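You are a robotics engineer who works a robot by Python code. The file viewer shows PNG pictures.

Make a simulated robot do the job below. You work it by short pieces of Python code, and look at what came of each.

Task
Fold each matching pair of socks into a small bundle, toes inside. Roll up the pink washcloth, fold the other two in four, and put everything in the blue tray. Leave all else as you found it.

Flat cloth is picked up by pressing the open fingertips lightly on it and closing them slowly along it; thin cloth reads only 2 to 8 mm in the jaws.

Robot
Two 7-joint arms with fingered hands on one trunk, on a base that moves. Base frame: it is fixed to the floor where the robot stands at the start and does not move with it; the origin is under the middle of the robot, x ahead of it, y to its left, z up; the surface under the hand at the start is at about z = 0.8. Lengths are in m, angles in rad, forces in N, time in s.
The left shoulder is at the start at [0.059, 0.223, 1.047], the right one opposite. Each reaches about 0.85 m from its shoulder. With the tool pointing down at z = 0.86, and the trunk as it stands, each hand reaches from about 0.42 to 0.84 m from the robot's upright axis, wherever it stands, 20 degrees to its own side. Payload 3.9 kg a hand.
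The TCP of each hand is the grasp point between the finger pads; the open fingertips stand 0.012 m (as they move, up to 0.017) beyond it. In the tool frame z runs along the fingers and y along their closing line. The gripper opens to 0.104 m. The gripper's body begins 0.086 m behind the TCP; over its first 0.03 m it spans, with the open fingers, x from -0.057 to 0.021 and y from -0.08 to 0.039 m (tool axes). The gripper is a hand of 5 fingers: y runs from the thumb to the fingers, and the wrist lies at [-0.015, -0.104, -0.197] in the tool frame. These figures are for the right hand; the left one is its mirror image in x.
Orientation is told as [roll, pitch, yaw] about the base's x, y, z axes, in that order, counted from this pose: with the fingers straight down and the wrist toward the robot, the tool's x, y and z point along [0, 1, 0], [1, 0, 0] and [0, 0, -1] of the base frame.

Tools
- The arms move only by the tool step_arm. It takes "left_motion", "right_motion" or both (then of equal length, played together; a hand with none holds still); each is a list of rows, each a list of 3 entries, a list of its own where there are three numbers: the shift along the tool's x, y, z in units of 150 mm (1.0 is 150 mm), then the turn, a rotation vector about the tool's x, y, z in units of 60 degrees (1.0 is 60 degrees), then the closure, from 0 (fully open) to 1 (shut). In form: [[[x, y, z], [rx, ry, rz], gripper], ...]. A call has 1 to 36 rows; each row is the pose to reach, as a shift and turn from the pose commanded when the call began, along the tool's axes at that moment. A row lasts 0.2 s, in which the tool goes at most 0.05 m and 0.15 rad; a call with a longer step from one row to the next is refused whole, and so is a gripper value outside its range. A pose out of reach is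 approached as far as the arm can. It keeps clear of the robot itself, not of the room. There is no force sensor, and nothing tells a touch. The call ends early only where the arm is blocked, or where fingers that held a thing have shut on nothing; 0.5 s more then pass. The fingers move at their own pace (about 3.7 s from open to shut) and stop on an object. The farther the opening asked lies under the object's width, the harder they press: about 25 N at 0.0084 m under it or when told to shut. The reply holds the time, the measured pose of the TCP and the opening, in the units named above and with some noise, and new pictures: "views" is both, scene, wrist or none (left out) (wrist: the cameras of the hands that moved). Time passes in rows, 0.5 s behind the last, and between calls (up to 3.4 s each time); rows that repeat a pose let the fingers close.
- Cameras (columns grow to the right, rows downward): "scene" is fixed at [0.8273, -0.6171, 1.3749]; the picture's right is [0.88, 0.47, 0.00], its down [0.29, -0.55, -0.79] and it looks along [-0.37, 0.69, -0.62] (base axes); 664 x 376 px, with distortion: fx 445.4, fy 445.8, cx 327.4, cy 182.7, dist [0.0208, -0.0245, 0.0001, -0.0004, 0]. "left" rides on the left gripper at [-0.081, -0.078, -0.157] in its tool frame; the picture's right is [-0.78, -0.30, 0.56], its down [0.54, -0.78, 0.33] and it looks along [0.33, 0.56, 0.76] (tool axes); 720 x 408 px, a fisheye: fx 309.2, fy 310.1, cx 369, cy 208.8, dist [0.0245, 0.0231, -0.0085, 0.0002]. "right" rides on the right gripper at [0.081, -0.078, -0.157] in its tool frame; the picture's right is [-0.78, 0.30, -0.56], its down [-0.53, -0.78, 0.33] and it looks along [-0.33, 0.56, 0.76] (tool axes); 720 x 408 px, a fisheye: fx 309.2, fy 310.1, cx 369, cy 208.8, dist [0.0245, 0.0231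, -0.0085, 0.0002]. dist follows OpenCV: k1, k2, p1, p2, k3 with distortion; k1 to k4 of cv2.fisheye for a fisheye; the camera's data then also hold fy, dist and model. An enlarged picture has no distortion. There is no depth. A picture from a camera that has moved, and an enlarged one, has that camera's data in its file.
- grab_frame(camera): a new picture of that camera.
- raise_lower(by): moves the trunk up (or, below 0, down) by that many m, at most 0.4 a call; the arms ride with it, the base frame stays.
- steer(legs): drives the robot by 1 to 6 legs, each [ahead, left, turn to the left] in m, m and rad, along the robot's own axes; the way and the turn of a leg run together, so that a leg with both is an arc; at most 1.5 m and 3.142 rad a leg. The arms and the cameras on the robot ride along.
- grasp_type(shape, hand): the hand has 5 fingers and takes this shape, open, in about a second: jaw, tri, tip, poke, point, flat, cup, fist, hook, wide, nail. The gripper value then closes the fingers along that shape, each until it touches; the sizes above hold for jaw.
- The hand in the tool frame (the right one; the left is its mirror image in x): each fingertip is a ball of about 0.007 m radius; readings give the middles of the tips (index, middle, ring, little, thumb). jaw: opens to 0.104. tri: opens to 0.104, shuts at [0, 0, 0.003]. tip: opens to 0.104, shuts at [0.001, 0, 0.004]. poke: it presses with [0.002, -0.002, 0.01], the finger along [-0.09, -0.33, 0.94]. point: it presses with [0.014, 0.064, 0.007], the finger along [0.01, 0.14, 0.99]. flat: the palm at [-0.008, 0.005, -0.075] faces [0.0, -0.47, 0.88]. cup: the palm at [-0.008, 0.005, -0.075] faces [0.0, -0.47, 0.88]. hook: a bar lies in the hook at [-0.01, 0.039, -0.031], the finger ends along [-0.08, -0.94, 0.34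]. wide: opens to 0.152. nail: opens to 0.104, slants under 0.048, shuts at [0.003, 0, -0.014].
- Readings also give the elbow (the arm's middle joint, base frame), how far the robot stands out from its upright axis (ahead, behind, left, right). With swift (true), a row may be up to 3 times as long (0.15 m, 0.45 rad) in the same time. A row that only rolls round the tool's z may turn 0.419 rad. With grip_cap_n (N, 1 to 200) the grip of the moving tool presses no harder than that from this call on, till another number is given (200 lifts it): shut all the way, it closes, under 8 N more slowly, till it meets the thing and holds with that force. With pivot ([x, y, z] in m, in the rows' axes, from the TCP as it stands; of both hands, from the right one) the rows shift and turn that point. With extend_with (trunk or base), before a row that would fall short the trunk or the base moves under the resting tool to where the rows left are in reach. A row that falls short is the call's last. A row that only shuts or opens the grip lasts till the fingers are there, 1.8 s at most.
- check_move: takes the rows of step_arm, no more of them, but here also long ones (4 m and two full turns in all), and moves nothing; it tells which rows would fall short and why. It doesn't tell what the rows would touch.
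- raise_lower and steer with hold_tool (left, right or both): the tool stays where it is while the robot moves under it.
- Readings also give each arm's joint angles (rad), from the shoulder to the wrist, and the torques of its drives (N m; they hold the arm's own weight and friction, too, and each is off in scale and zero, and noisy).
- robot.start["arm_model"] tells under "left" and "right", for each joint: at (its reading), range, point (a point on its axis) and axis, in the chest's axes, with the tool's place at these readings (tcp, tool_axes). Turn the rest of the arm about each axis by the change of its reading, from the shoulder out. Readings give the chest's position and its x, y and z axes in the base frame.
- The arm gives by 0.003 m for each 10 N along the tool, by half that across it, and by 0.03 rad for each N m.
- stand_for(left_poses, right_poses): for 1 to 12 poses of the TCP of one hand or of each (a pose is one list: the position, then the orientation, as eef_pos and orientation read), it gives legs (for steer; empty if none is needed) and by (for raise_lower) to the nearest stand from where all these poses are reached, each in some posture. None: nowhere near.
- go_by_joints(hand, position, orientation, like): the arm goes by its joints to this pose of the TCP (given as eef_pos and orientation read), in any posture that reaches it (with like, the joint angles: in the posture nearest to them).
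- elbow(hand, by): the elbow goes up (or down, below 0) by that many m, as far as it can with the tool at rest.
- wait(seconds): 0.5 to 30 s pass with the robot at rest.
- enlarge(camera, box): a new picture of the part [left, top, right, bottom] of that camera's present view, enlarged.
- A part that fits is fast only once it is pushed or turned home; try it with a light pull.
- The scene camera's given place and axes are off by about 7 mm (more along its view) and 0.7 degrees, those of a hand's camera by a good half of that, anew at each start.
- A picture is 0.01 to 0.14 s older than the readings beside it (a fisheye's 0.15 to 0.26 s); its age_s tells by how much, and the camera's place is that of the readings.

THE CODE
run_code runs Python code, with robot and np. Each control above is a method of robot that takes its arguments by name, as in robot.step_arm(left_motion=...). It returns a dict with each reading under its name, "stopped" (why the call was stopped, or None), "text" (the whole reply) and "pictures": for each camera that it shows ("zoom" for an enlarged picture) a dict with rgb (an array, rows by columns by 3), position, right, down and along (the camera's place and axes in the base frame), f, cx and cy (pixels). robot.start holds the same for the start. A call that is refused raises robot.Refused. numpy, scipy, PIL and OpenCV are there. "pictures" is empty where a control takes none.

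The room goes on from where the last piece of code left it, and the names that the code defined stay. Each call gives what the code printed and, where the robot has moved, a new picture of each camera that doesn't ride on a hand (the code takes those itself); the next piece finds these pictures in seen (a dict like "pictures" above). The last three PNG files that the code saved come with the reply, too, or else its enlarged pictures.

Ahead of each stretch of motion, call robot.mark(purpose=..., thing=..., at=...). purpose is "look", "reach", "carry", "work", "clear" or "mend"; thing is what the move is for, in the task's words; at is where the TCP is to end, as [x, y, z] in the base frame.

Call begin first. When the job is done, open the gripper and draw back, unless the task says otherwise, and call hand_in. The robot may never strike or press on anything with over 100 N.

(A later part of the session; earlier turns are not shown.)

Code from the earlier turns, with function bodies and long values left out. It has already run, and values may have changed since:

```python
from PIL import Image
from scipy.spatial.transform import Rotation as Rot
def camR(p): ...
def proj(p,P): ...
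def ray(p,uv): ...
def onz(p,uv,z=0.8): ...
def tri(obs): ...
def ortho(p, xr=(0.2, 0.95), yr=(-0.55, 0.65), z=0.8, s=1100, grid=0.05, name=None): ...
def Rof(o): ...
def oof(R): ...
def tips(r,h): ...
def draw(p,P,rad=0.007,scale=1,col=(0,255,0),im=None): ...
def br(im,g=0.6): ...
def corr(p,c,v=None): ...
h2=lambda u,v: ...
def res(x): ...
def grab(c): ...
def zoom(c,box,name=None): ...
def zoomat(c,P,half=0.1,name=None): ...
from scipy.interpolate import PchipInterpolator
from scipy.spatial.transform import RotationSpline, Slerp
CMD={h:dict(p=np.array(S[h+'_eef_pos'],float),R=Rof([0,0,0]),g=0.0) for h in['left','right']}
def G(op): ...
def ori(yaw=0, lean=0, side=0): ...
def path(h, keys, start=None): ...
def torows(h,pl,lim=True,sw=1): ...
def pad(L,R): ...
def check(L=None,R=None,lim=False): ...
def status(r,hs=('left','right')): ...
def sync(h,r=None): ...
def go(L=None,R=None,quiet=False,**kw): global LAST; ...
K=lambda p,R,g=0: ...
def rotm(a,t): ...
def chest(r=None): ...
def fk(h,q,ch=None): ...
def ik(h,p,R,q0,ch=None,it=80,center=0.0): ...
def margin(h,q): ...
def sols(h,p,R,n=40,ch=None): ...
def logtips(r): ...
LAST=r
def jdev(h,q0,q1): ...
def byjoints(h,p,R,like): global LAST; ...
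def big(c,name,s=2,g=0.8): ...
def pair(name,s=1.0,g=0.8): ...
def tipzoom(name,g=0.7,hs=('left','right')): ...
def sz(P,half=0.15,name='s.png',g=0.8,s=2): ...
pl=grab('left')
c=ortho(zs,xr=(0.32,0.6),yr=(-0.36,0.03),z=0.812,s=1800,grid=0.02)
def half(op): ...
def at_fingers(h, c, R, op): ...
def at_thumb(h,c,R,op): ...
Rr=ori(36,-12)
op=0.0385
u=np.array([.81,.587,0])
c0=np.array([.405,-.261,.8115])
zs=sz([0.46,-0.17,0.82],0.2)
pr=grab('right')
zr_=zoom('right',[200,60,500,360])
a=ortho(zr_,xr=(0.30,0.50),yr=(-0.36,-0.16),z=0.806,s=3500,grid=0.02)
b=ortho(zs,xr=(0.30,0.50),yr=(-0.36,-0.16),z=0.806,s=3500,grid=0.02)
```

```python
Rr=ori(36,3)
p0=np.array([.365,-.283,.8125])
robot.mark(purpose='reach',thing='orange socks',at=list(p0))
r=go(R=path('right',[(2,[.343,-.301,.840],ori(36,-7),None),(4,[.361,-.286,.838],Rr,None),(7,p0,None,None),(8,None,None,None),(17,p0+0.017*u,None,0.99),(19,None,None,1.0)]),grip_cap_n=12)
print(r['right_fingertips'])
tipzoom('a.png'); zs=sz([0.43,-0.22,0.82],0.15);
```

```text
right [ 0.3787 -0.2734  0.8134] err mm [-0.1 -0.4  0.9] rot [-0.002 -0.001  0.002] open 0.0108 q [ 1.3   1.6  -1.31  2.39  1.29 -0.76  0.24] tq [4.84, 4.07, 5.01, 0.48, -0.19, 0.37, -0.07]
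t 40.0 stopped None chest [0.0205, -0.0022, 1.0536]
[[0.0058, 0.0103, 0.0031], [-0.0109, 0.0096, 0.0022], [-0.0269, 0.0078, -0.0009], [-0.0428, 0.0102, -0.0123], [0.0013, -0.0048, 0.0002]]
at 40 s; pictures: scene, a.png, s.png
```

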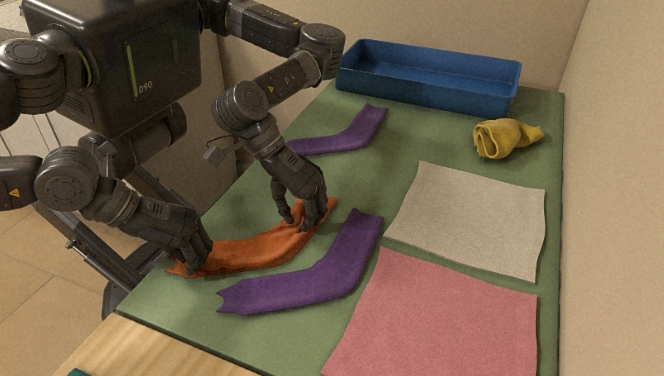

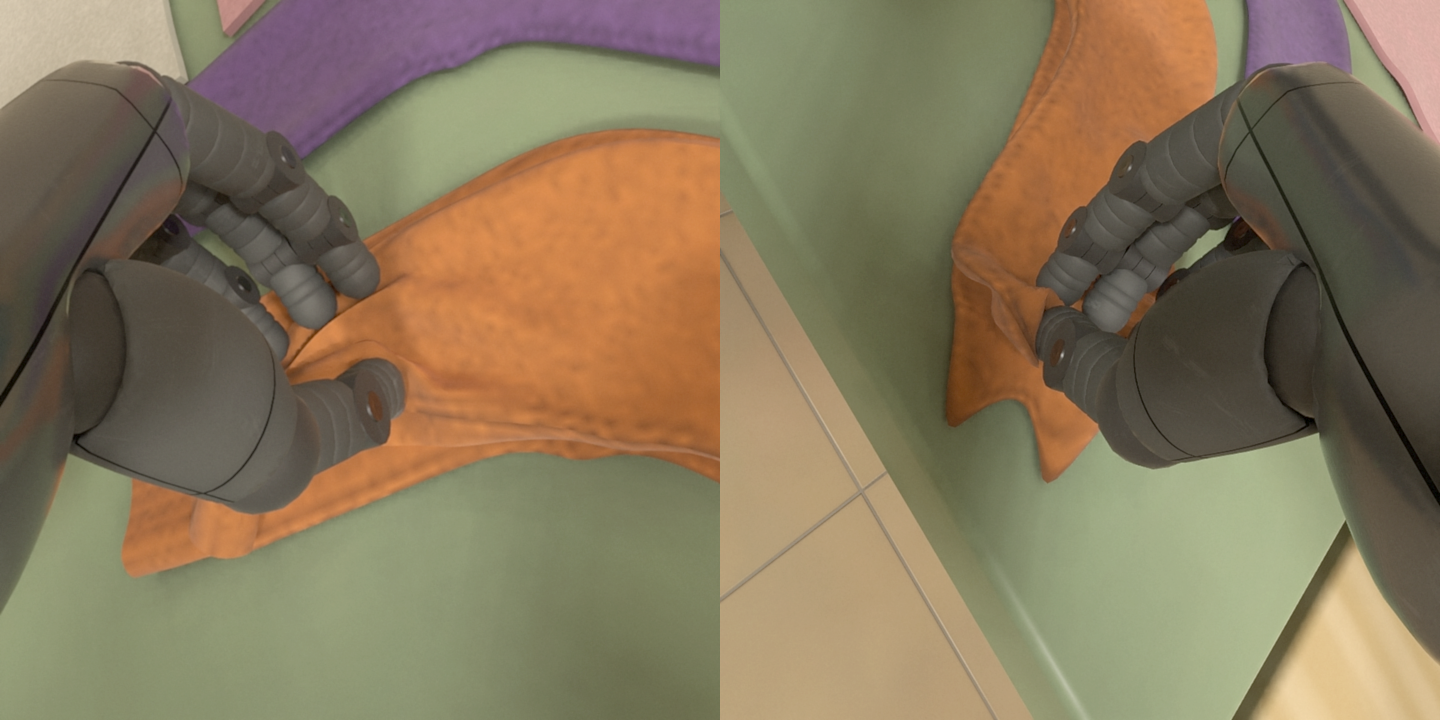

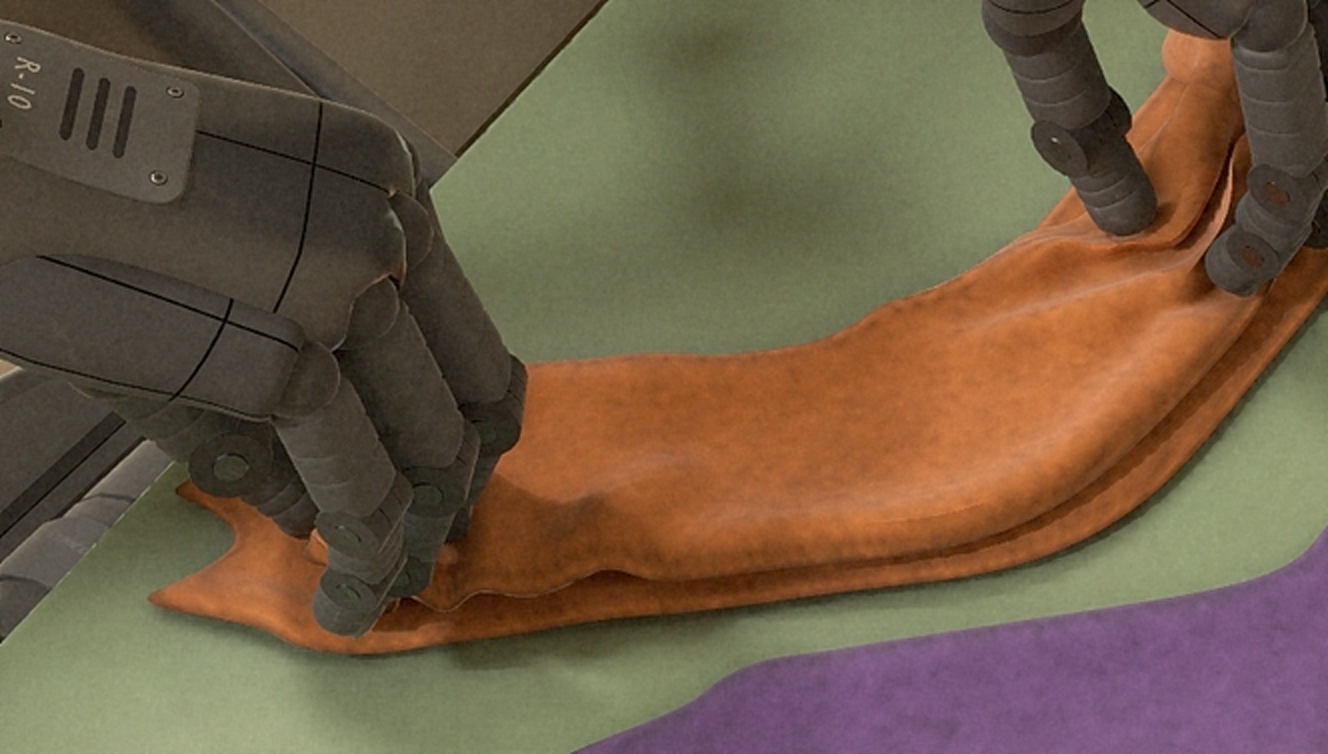

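```python
Rr=ori(36,7)
p0=np.array([.3765,-.278,.8113])
robot.mark(purpose='mend',thing='orange socks',at=list(p0))
r=go(R=path('right',[(2,[.379,-.274,.818],None,G(0.014)),(7,p0+[0,0,.009],Rr,G(0.033)),(8,p0+[0,0,.007],None,None),(10,p0,None,None),(11,None,None,None)]))
print(tips(r,'right').round(4))
tipzoom('a0.png',hs=('right',))
r=go(R=path('right',[(9,p0+0.010*u-[0,0,0.0005],None,0.99),(11,None,None,1.0)]))
print(tips(r,'right').round(4))
tipzoom('a.png',hs=('right',)); zs=sz([0.40,-0.26,0.82],0.1);
Image.fromarray(np.hstack([np.array(Image.open('a0.png')),np.array(Image.open('a.png'))])).save('a.png')
```

```text
right [ 0.376  -0.279   0.8147] err mm [-0.5 -1.   3.4] rot [0.    0.007 0.   ] open 0.0335 q [ 1.27  1.67 -1.33  2.4   1.3  -0.63  0.19] tq [3.29, 3.67, 3.86, 0.64, 0.03, 0.13, -0.14]
t 42.7 stopped None chest [0.0202, -0.0021, 1.0537]
[[ 0.3919 -0.2605  0.8137]
 [ 0.402  -0.2741  0.8137]
 [ 0.4116 -0.2868  0.8174]
 [ 0.4212 -0.2994  0.8296]
 [ 0.3563 -0.2934  0.8094]]
right [ 0.3843 -0.2723  0.8129] err mm [-0.3 -0.2  2.1] rot [ 0.003 -0.     0.002] open 0.0083 q [ 1.27  1.63 -1.32  2.38  1.26 -0.64  0.23] tq [3.41, 5.01, 4.24, 1.02, -0.06, 0.23, -0.11]
t 45.6 stopped None chest [0.0203, -0.0022, 1.0537]
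[[ 0.3895 -0.262   0.8106]
 [ 0.3979 -0.2761  0.8112]
 [ 0.4043 -0.291   0.8126]
 [ 0.4135 -0.3046  0.8255]
 [ 0.3786 -0.2762  0.811 ]]
at 46 s; pictures: scene, a0.png, s.png, a.png
```

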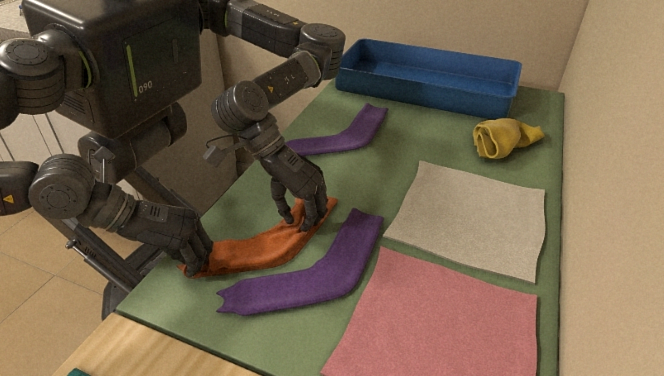

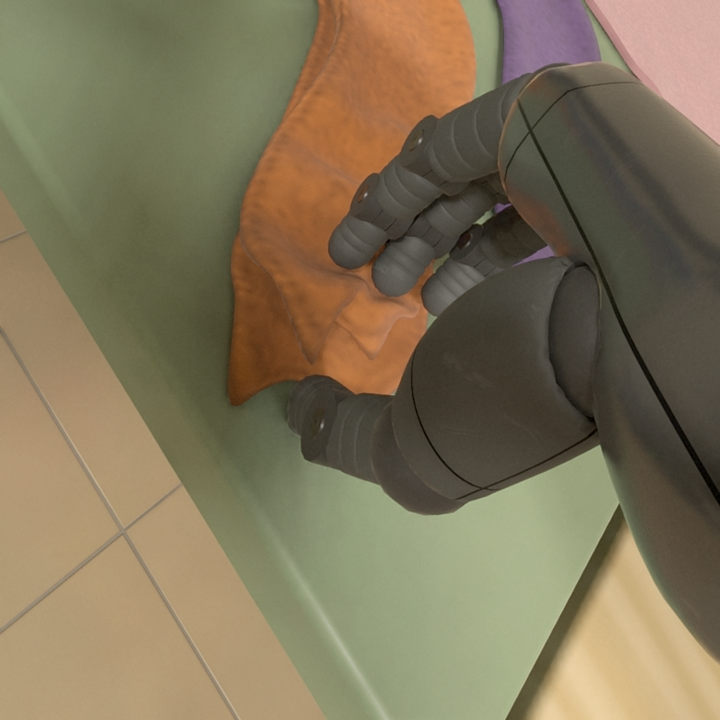

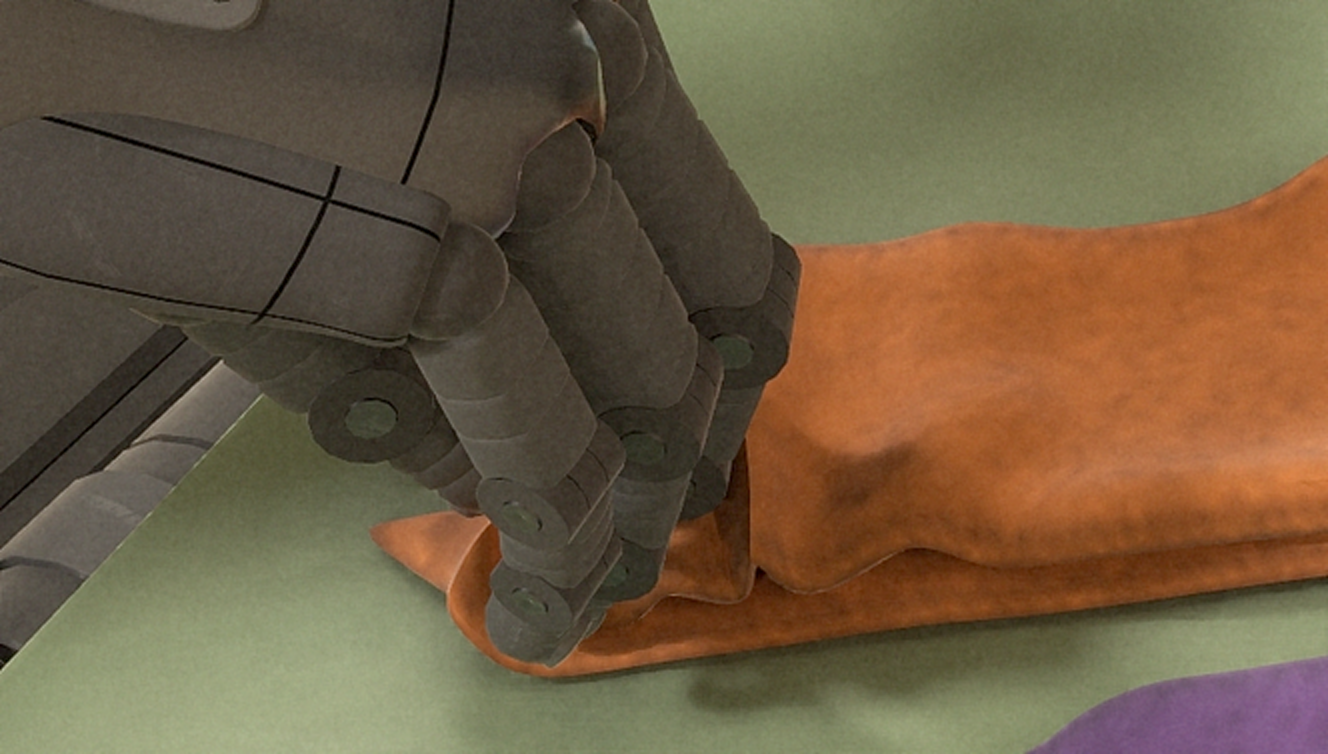

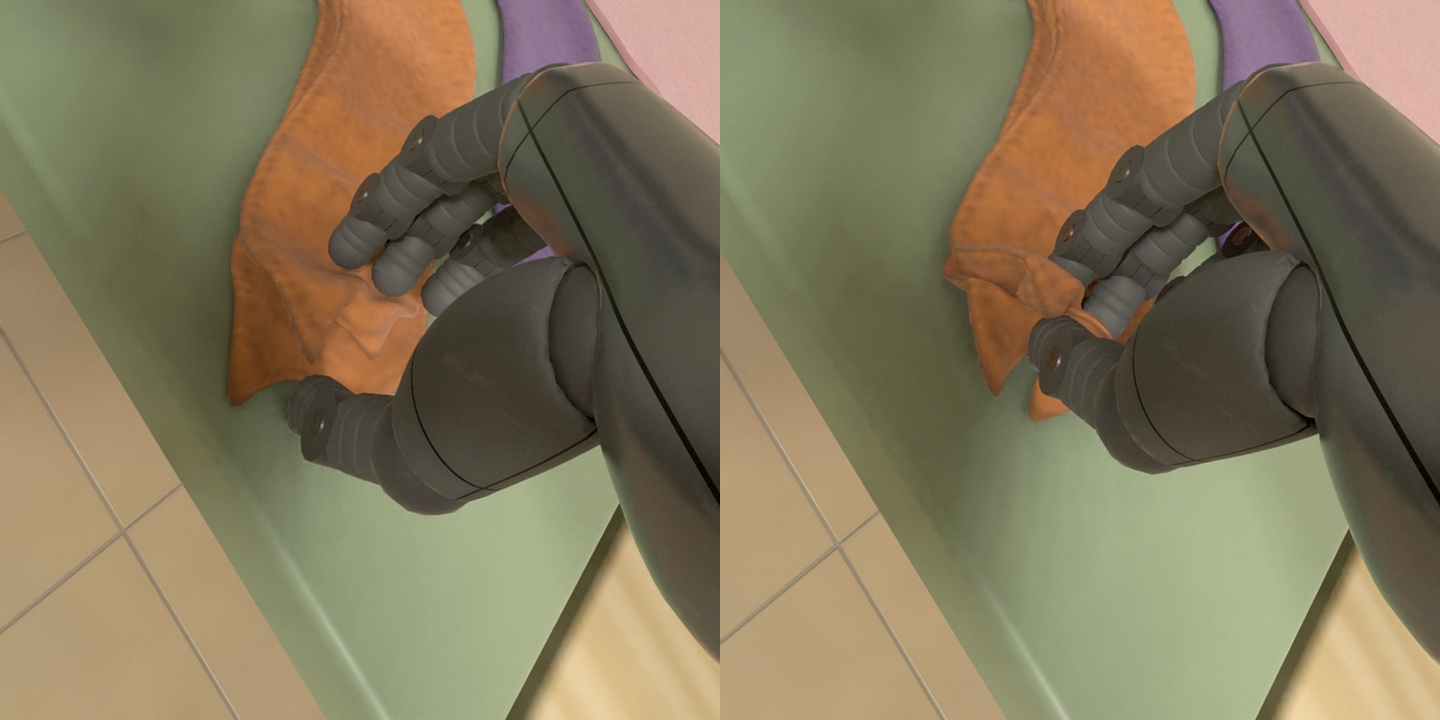

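```python
pA=CMD['right']['p'].copy(); pB=np.array([.494,-.140,.835])
def arc(pA,pB,h,s,bow=None):
    # s in 0..1 along a half ellipse
    a=np.pi*s; p=pA+(pB-pA)*(1-np.cos(a))/2; p=p+np.array([0,0,h*np.sin(a)**1.0])
    if bow is not None: p=p+np.array(bow)*np.sin(a)
    return p
keys=[(i,arc(pA,pB,0.062,i/16,bow=[0.008,-0.007,0]),ori(36+29*i/16,7-47*i/16),None) for i in range(1,17)]
FULL=path('right',keys)
robot.mark(purpose='work',thing='orange socks',at=list(pB))
r=go(L=path('left',[(2,[.502,-.118,.85],None,None),(8,[.55,.10,.90],None,None)]),R=FULL[:8])
tipzoom('a.png',hs=('right',)); zs=sz([0.44,-0.2,0.84],0.17);
```

```text
Traceback (most recent call last):
  File "code22", line 11, in <module>
    r=go(L=path('left',[(2,[.502,-.118,.85],None,None),(8,[.55,.10,.90],None,None)]),R=FULL[:8])
  File "code7", line 48, in go
    if L: kw['left_motion']=torows('left',L,True,sw)
                            ~~~~~~^^^^^^^^^^^^^^^^^^
  File "code7", line 25, in torows
    if lim and (d>0.0499*sw or a>0.1499*sw): raise ValueError(f'{h} row {i+1} too long {d:.3f} {a:.3f}')
                                             ^^^^^^^^^^^^^^^^^^^^^^^^^^^^^^^^^^^^^^^^^^^^^^^^^^^^^^^^^^^
ValueError: left row 7 too long 0.053 0.000
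at 46 s; pictures: none, as the robot has not moved
```

```python
robot.mark(purpose='work',thing='orange socks',at=list(pB))
r=go(L=path('left',[(2,[.502,-.118,.85],None,None),(8,[.54,.07,.90],None,None)]),R=FULL[:8])
tipzoom('a.png',hs=('right',)); zs=sz([0.44,-0.2,0.84],0.17);
```

```text
Traceback (most recent call last):
  File "code23", line 3, in <module>
    r=go(L=path('left',[(2,[.502,-.118,.85],None,None),(8,[.54,.07,.90],None,None)]),R=FULL[:8])
  File "code7", line 48, in go
    if L: kw['left_motion']=torows('left',L,True,sw)
                            ~~~~~~^^^^^^^^^^^^^^^^^^
  File "code7", line 25, in torows
    if lim and (d>0.0499*sw or a>0.1499*sw): raise ValueError(f'{h} row {i+1} too long {d:.3f} {a:.3f}')
                                             ^^^^^^^^^^^^^^^^^^^^^^^^^^^^^^^^^^^^^^^^^^^^^^^^^^^^^^^^^^^
ValueError: left row 8 too long 0.052 0.000
at 46 s; pictures: none, as the robot has not moved
```

```python
from scipy.interpolate import CubicHermiteSpline
def path(h,keys,start=None):
    c=start or CMD[h]; T=[0];P=[c['p']];Rs=[c['R']];Gs=[c['g']]
    for t,p,R,g in keys:
        T.append(t);P.append(P[-1] if p is None else np.array(p,float));Rs.append(Rs[-1] if R is None else R);Gs.append(Gs[-1] if g is None else g)
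    t=np.arange(1,T[-1]+1); P=np.array(P)
    d=PchipInterpolator(T,P).derivative()(T)
    d[0]=0.6*(P[1]-P[0])/(T[1]-T[0]); d[-1]=0.5*(P[-1]-P[-2])/(T[-1]-T[-2])
    pp=CubicHermiteSpline(T,P,d)(t)
    rr=Slerp(T,Rot.from_matrix(np.array(Rs)))(t).as_matrix(); gg=np.interp(t,T,Gs)
    return [(pp[i],rr[i],float(gg[i])) for i in range(len(t))]
def split(L,R,sw=1):
    arms={h:a for h,a in(('left',L),('right',R)) if a}; out={h:[] for h in arms}; prev={h:(CMD[h]['p'],CMD[h]['R'],CMD[h]['g']) for h in arms}
    n=len(next(iter(arms.values())))
    # one time scale for both hands, then even rows along it
    cost=[]
    for i in range(n):
        c=1.0
        for h,a in arms.items():
            b=prev[h] if i==0 else a[i-1]
            c=max(c,np.linalg.norm(a[i][0]-b[0])/(0.049*sw),Rot.from_matrix(b[1].T@a[i][1]).magnitude()/(0.147*sw))
        cost.append(c)
    if max(cost)<=1.0: return L,R
    T=np.r_[0,np.cumsum(cost)]; m=int(np.ceil(T[-1]-1e-9)); t=np.minimum(np.arange(1,m+1)*T[-1]/m,T[-1])
    for h,a in arms.items():
        al=[prev[h]]+list(a); P=np.array([x[0] for x in al]); rr=Slerp(T,Rot.from_matrix(np.array([x[1] for x in al])))(t).as_matrix(); gg=np.interp(t,T,[x[2] for x in al])
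        out[h]=[(np.array([np.interp(t[i],T,P[:,k]) for k in range(3)]),rr[i],float(gg[i])) for i in range(m)]
    return out.get('left'),out.get('right')
_go=go
def go(L=None,R=None,**kw):
    L,R=pad(L,R); L,R=split(L,R,3 if kw.get('swift') else 1); return _go(L,R,**kw)
robot.mark(purpose='work',thing='orange socks',at=list(pB))
r=go(L=path('left',[(2,[.502,-.118,.85],None,None),(8,[.54,.07,.90],None,None)]),R=FULL[:8])
tipzoom('a.png',hs=('right',)); zs=sz([0.44,-0.2,0.84],0.17);
```

```text
left [0.5384 0.0705 0.9016] err mm [-1.6  0.5  1.6] rot [-0.005  0.003 -0.003] open 0.0247 q [ 1.68  0.52 -1.32  1.89  0.96 -1.64  1.31] tq [13.89, 0.57, 6.59, -0.11, -0.71, 0.15, 0.05]
right [ 0.4469 -0.2131  0.8854] err mm [-0.4 -0.   0.5] rot [-0.005  0.    -0.003] open 0.0075 q [ 1.64  1.   -1.24  2.    1.57 -1.46  0.11] tq [12.42, 1.16, 7.01, 0.38, -0.1, 0.56, 0.01]
t 47.7 stopped None chest [0.0223, -0.0007, 1.0528]
at 48 s; pictures: scene, a.png, s.png
```

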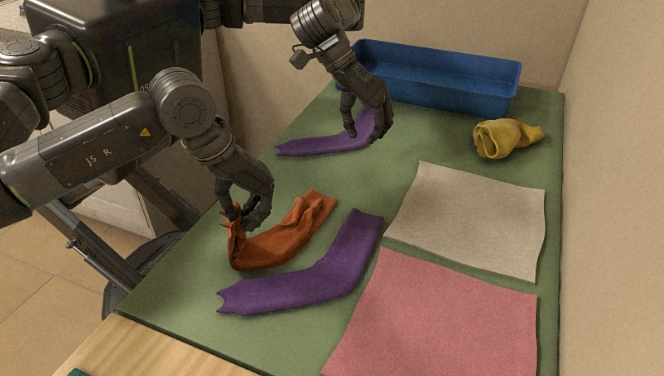

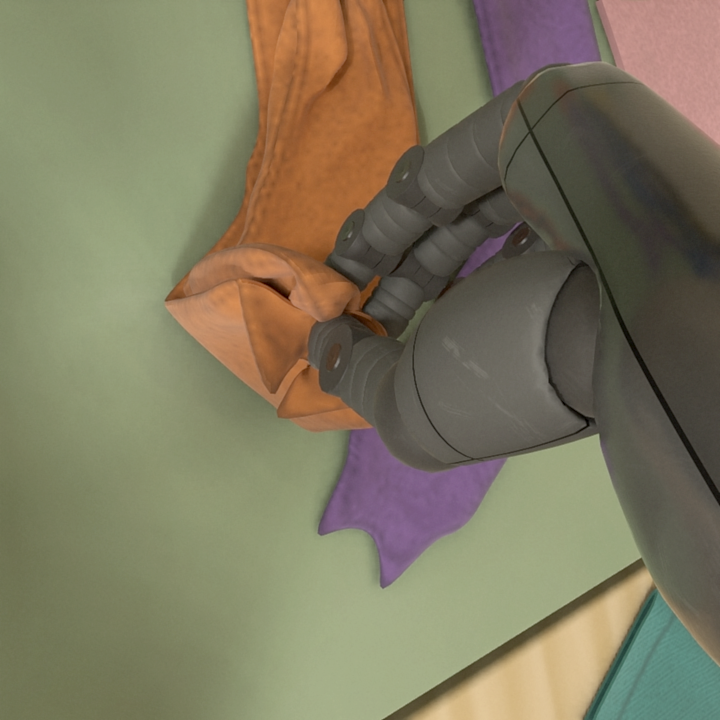

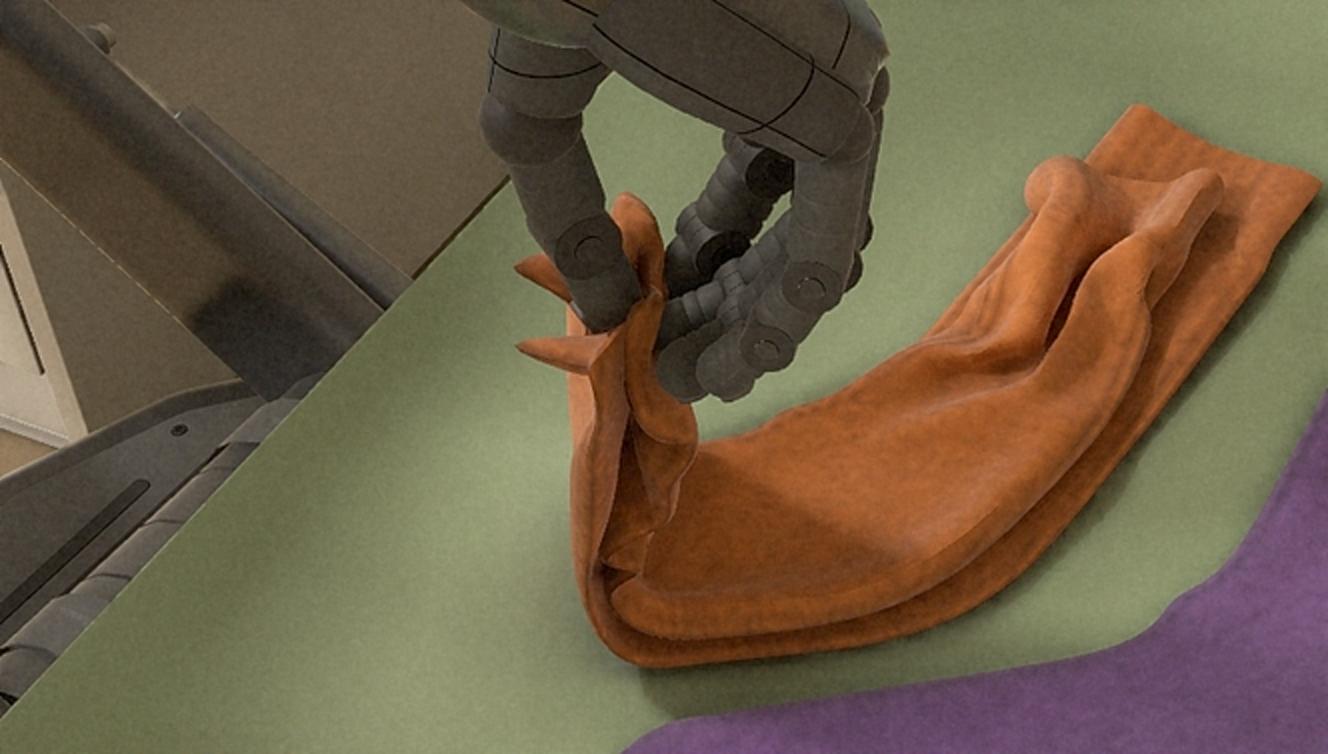

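```python
r=go(R=FULL[8:]+path('right',[(1,[.494,-.140,.829],None,None)],start=dict(p=FULL[-1][0],R=FULL[-1][1],g=1.0)))
zs=sz([0.48,-0.15,0.83],0.15,'s0.png');
robot.mark(purpose='clear',thing='orange socks',at=[.498,-.10,.865])
r=go(R=path('right',[(5,[.494,-.139,.833],None,G(0.026)),(8,[.499,-.115,.85],ori(72,-30),None),(13,[.50,-.07,.875],ori(88,0),G(0.036))]))
tipzoom('a.png',hs=('right',)); zs=sz([0.48,-0.15,0.83],0.15);
```

```text
right [ 0.494  -0.1398  0.8293] err mm [0.  0.2 0.3] rot [ 0.001 -0.003  0.   ] open 0.0055 q [ 1.68  0.48 -1.46  1.55  1.5  -1.7  -0.08] tq [16.46, -0.1, 6.97, 0.98, -0.06, 0.08, -0.01]
t 50.0 stopped None chest [0.023, -0.0001, 1.0521]
right [ 0.5006 -0.0699  0.8747] err mm [ 0.6  0.1 -0.3] rot [-0.    -0.003  0.002] open 0.0355 q [ 1.51  0.64 -1.15  1.67  1.74 -1.31 -0.56] tq [15.73, 0.99, 7.21, 1.14, 0.39, 0.55, 0.02]
t 53.8 stopped None chest [0.0227, -0.0003, 1.0527]
at 54 s; pictures: scene, s0.png, a.png, s.png
```

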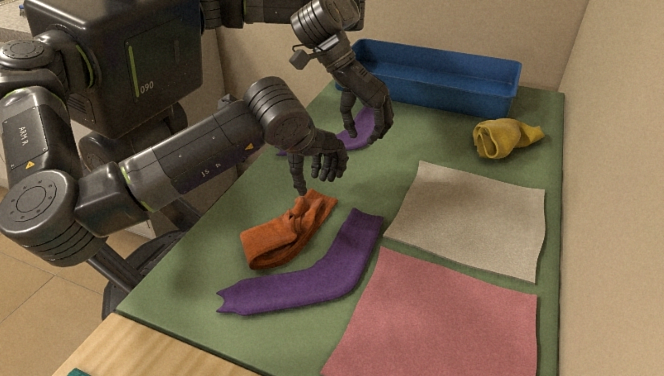

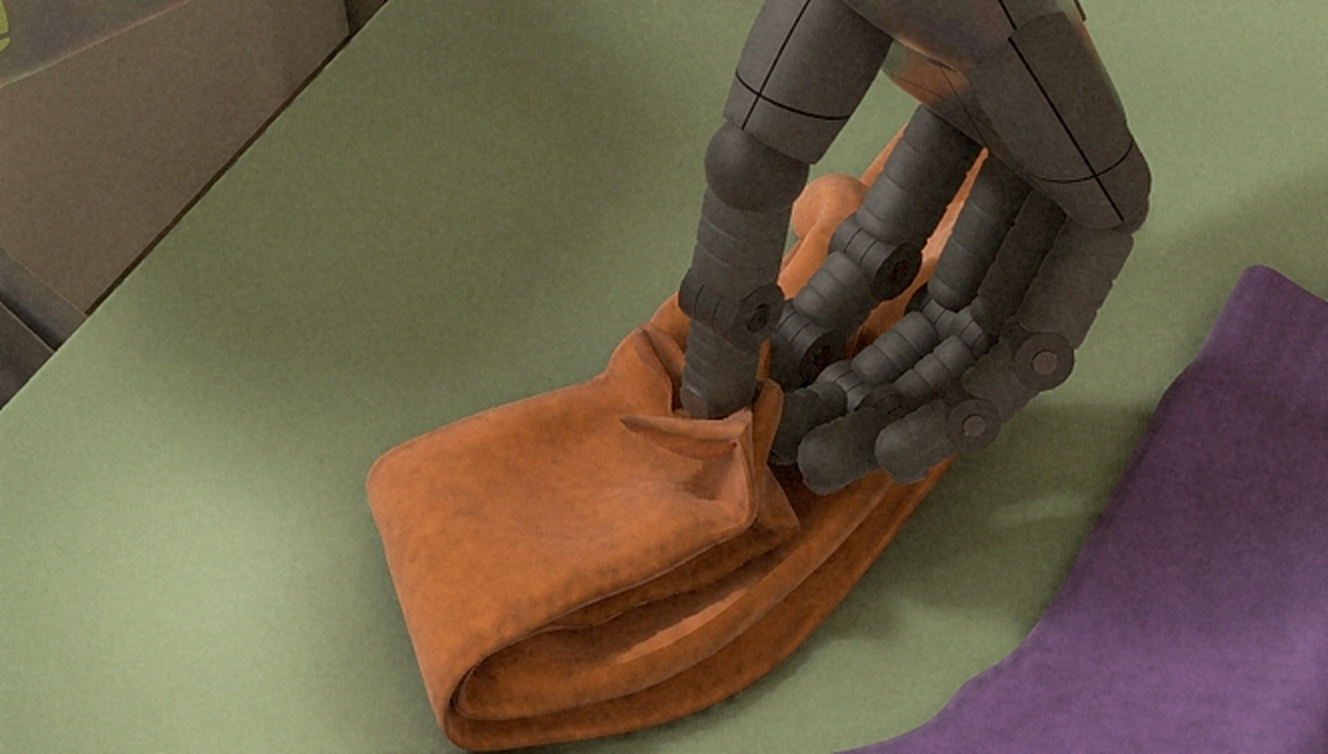

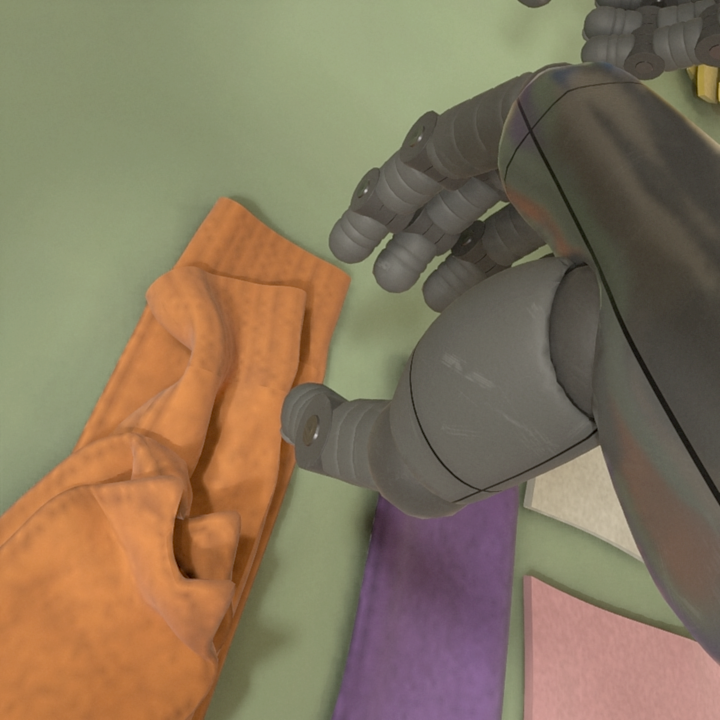

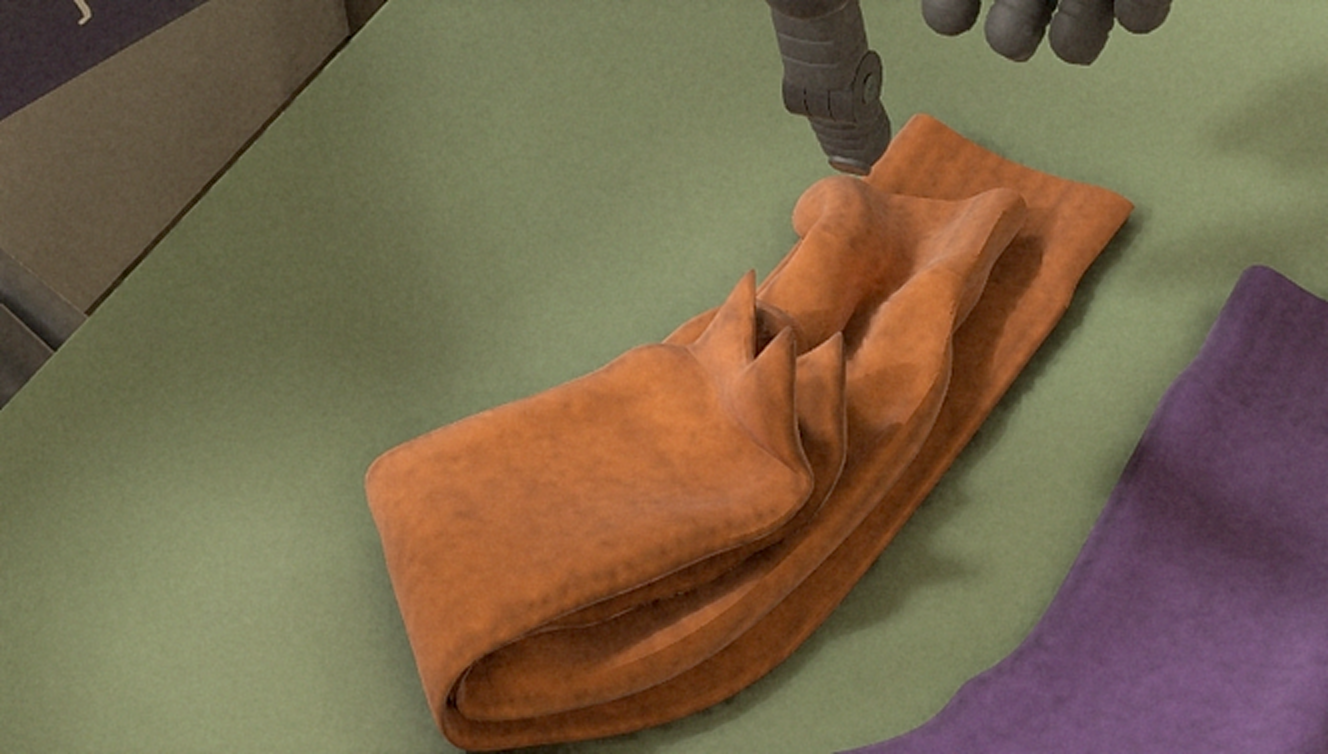

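```python
zr_=zoom('right',[250,130,490,400])
for n,a,b in [('lower cuff near',(226,197),(918,114)),('lower cuff far',(349,272),(1134,205)),('upper cuff far',(305,291),(1022,192)),('toe spike',(181,480),(751,270)),('toe spike2',(235,582),(791,328)),('toe spike3',(238,514),(841,333))]:
    X,e=tri([(zr_,a),(zs,h2(*b))]); print(n,X.round(4),np.round(e,4))
pr=grab('right')
a=ortho(pr,xr=(0.38,0.58),yr=(-0.28,0.02),z=0.812,s=2400,grid=0.02);b=ortho(zs,xr=(0.38,0.58),yr=(-0.28,0.02),z=0.812,s=2400,grid=0.02)
Image.fromarray(br(np.hstack([a,b]),0.8)).save('b.png')
check(R=[K([.499,-.045,.813],ori(90,-3)),K([.49,-.12,.89],ori(80,15)),K([.475,-.19,.845],ori(68,35))]);
```

```text
lower cuff near [ 0.4712 -0.0197  0.8097] [0.0001 0.0001]
lower cuff far [ 0.5318 -0.0168  0.8019] [0.0009 0.0009]
upper cuff far [ 0.5115 -0.039   0.8142] [0. 0.]
toe spike [ 0.4845 -0.1182  0.8407] [0.0005 0.0005]
toe spike2 [ 0.5062 -0.1362  0.8468] [0.0005 0.0005]
toe spike3 [ 0.5078 -0.1189  0.8315] [0.0002 0.0002]
every row is in reach
right fingertips at the last pose, as now bent (base frame): [[0.478, -0.167, 0.856], [0.494, -0.173, 0.856], [0.509, -0.181, 0.86], [0.521, -0.191, 0.871], [0.468, -0.208, 0.828]]
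at 54 s; pictures: scene, b.png
```

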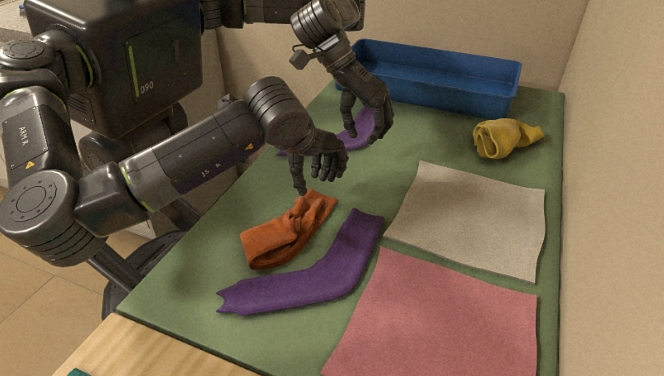

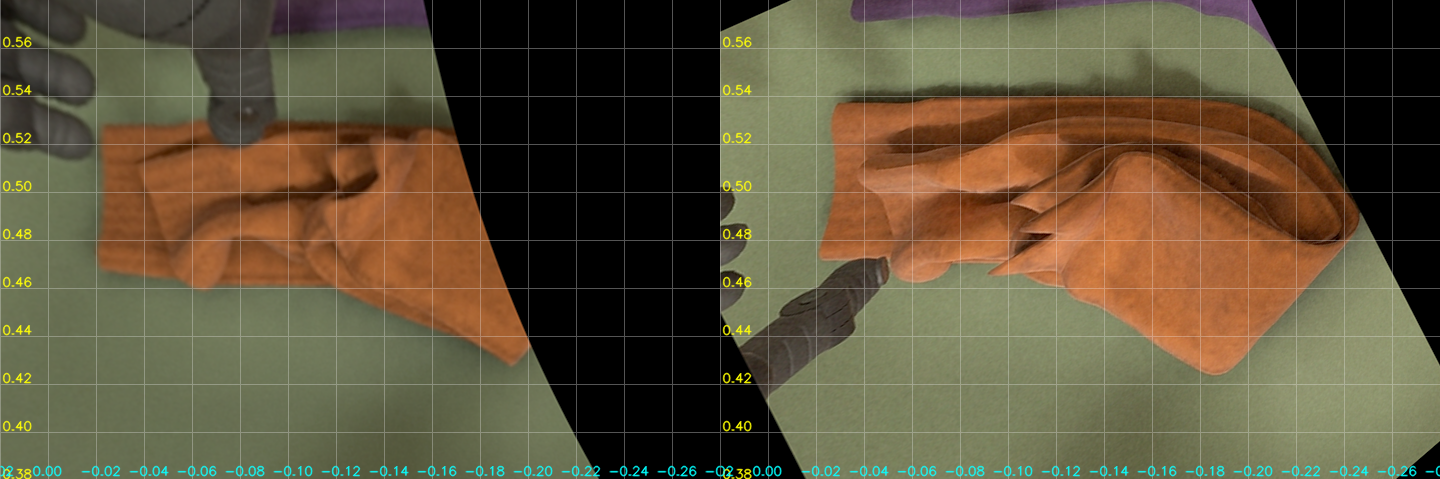

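```python
p0=np.array([.498,-.0445,.8125]); Rr=ori(90,-5)
robot.mark(purpose='reach',thing='orange socks',at=list(p0))
r=go(R=path('right',[(3,p0+[0,0,.03],Rr,G(0.026)),(6,p0,None,None),(7,None,None,None),(15,p0+[0,-.009,0],None,0.99),(17,None,None,1.0)]))
print(tips(r,'right').round(4))
tipzoom('a.png',hs=('right',)); zs=sz([0.48,-0.12,0.83],0.15);
```

```text
right [ 0.4985 -0.0524  0.8148] err mm [0.5 1.1 2.3] rot [ 0.003 -0.004 -0.001] open 0.0 q [ 1.46  0.57 -1.25  1.64  1.64 -1.27 -0.57] tq [13.88, 1.0, 5.16, 1.52, 0.1, 0.21, -0.06]
t 58.6 stopped None chest [0.0223, -0.0001, 1.0526]
[[ 0.4903 -0.0487  0.8102]
 [ 0.5097 -0.049   0.8104]
 [ 0.527  -0.0531  0.8152]
 [ 0.5412 -0.0492  0.8265]
 [ 0.4983 -0.06    0.812 ]]
at 59 s; pictures: scene, a.png, s.png
```

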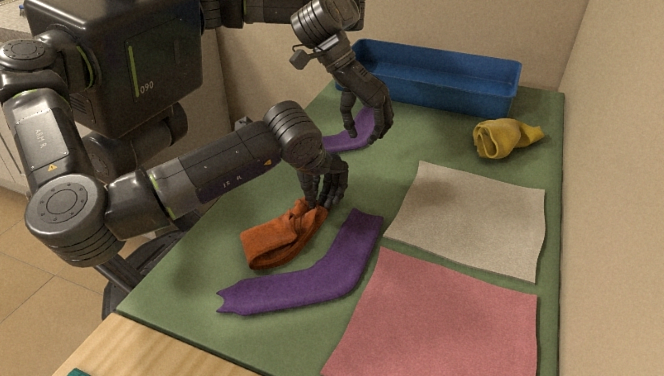

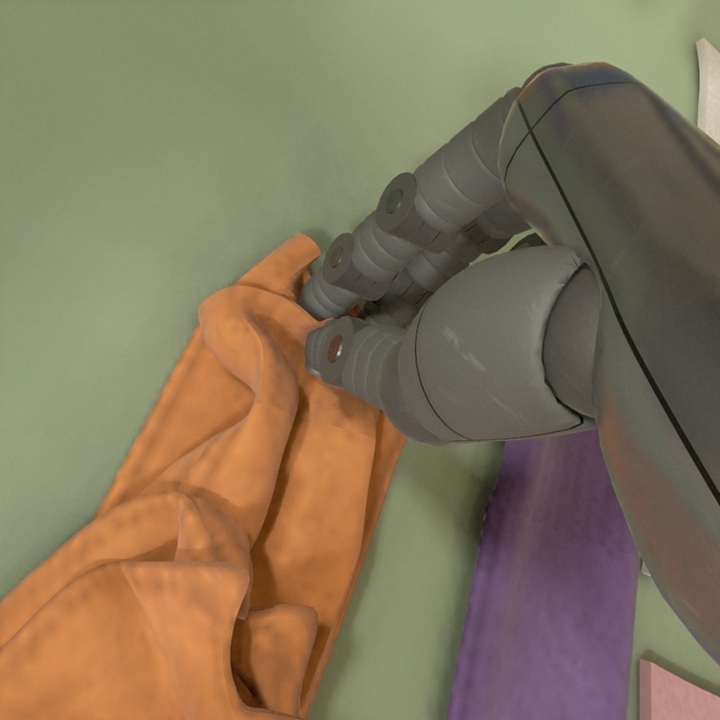

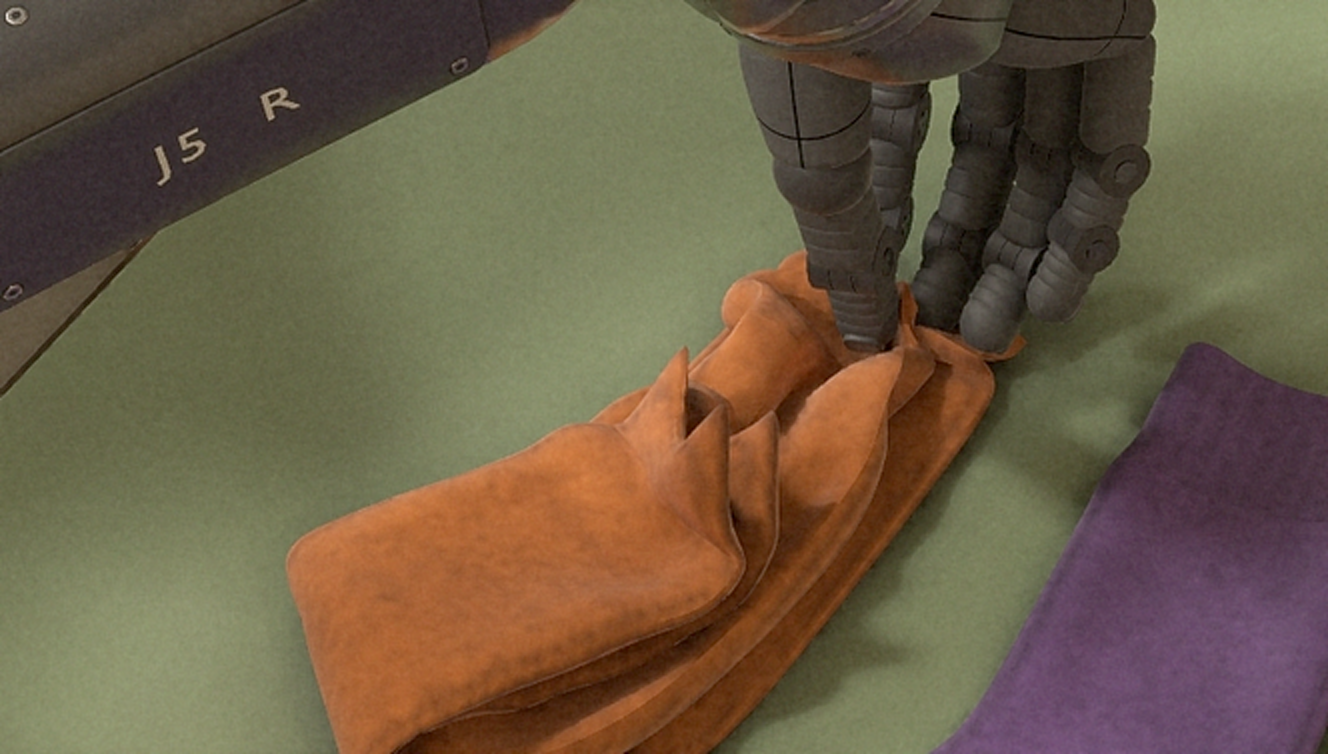

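```python
pA=CMD['right']['p'].copy(); pB=np.array([.484,-.178,.848])
keys=[(i,arc(pA,pB,0.048,i/16,bow=[0.004,0,0]),ori(90-20*i/16,-5+45*i/16),None) for i in range(1,17)]
FULL=path('right',keys)
robot.mark(purpose='work',thing='orange socks',at=list(pB))
r=go(R=FULL[:6])
tipzoom('a.png',hs=('right',)); zs=sz([0.48,-0.12,0.83],0.15); big('left','b.png');
```

```text
right [ 0.4975 -0.0918  0.8679] err mm [0.1 0.1 0.1] rot [-0.001  0.002  0.003] open 0.0 q [ 1.35  0.79 -1.05  1.76  1.81 -1.13 -0.62] tq [14.87, 1.67, 7.56, 1.61, 0.57, 0.82, -0.08]
t 60.5 stopped None chest [0.0227, -0.0004, 1.0526]
at 60 s; pictures: scene, a.png, s.png, b.png
```

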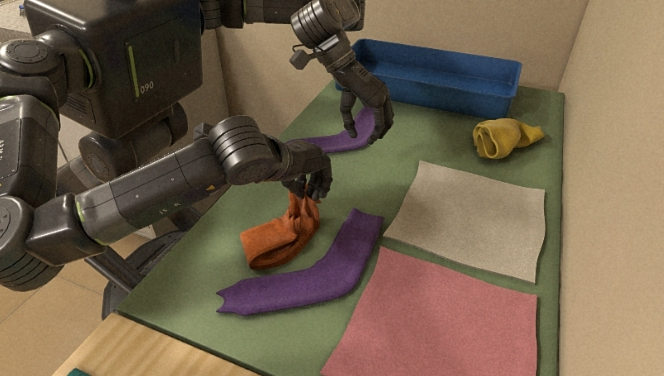

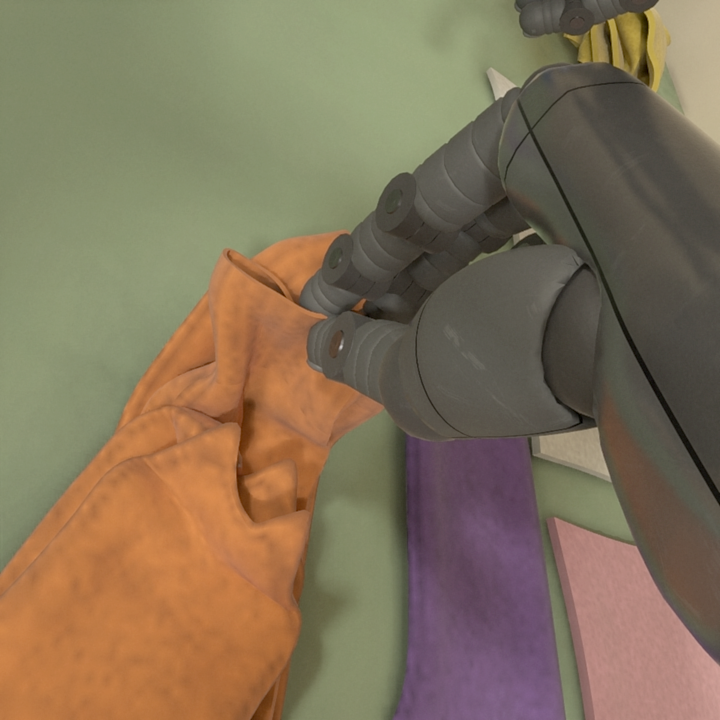

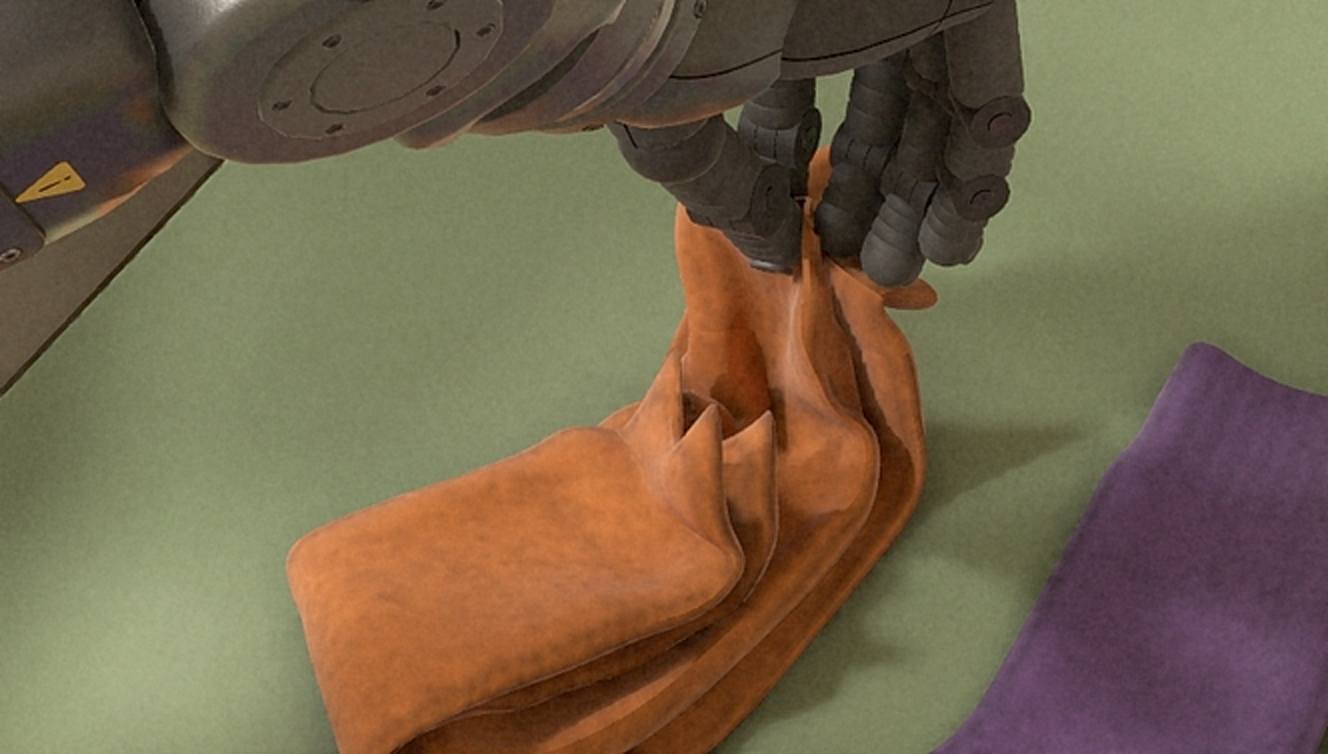

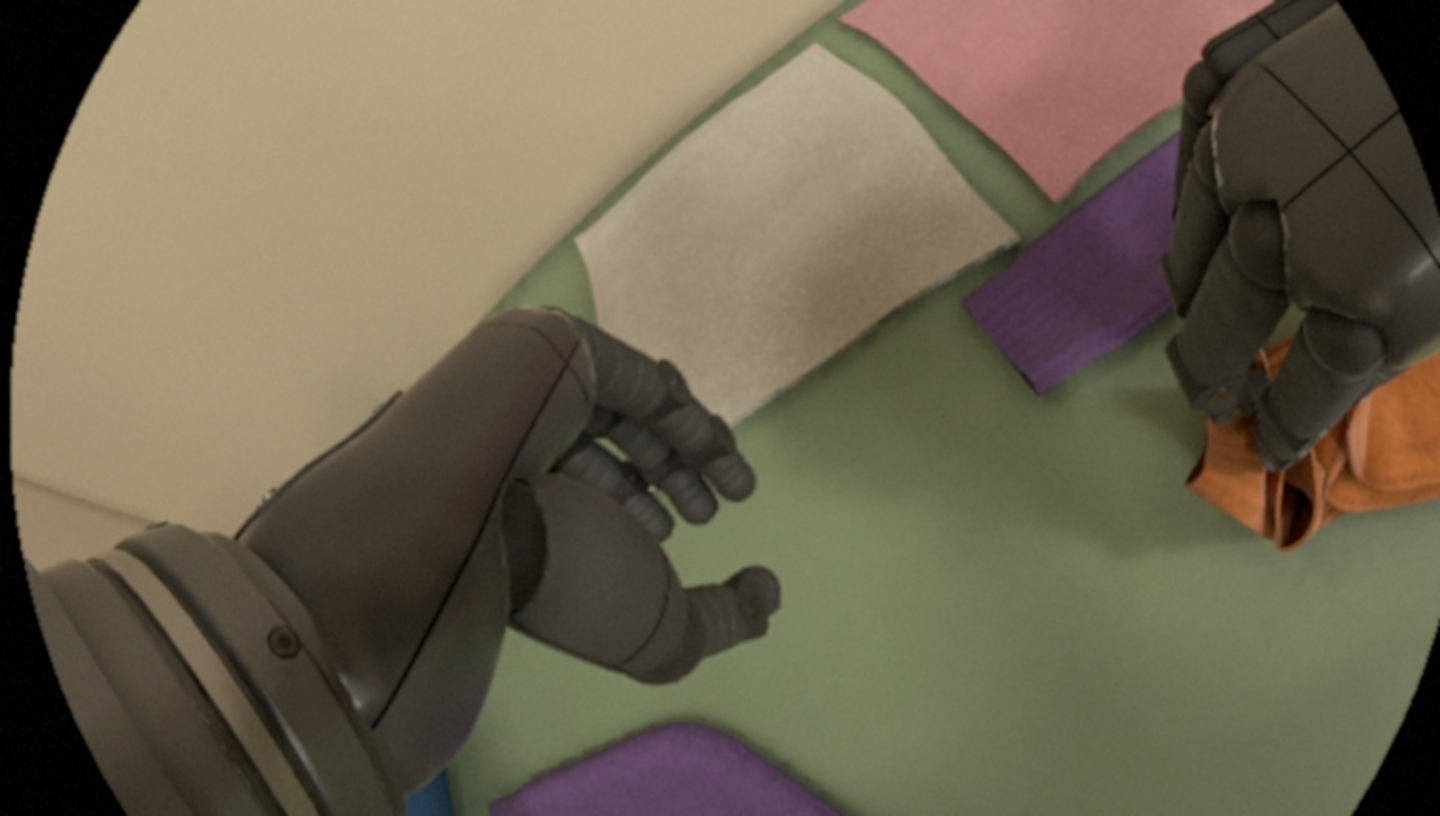

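```python
r=go(R=FULL[6:]+path('right',[(1,[.484,-.180,.841],None,None)],start=dict(p=FULL[-1][0],R=FULL[-1][1],g=1.0)))
tipzoom('a.png',hs=('right',)); zs=sz([0.48,-0.16,0.83],0.12); b=zoomat('left',[.48,-.15,.83],0.08,'b.png');
```

```text
right [ 0.4844 -0.1807  0.8408] err mm [ 0.4 -0.7 -0.2] rot [ 0.002 -0.001  0.   ] open 0.0 q [ 0.73  1.12 -0.67  1.83  2.38 -0.75 -1.27] tq [10.6, 7.64, 6.8, 2.84, 0.67, 0.28, 0.02]
t 63.1 stopped None chest [0.0219, -0.0012, 1.0528]
at 63 s; pictures: scene, a.png, s.png, b.png
```

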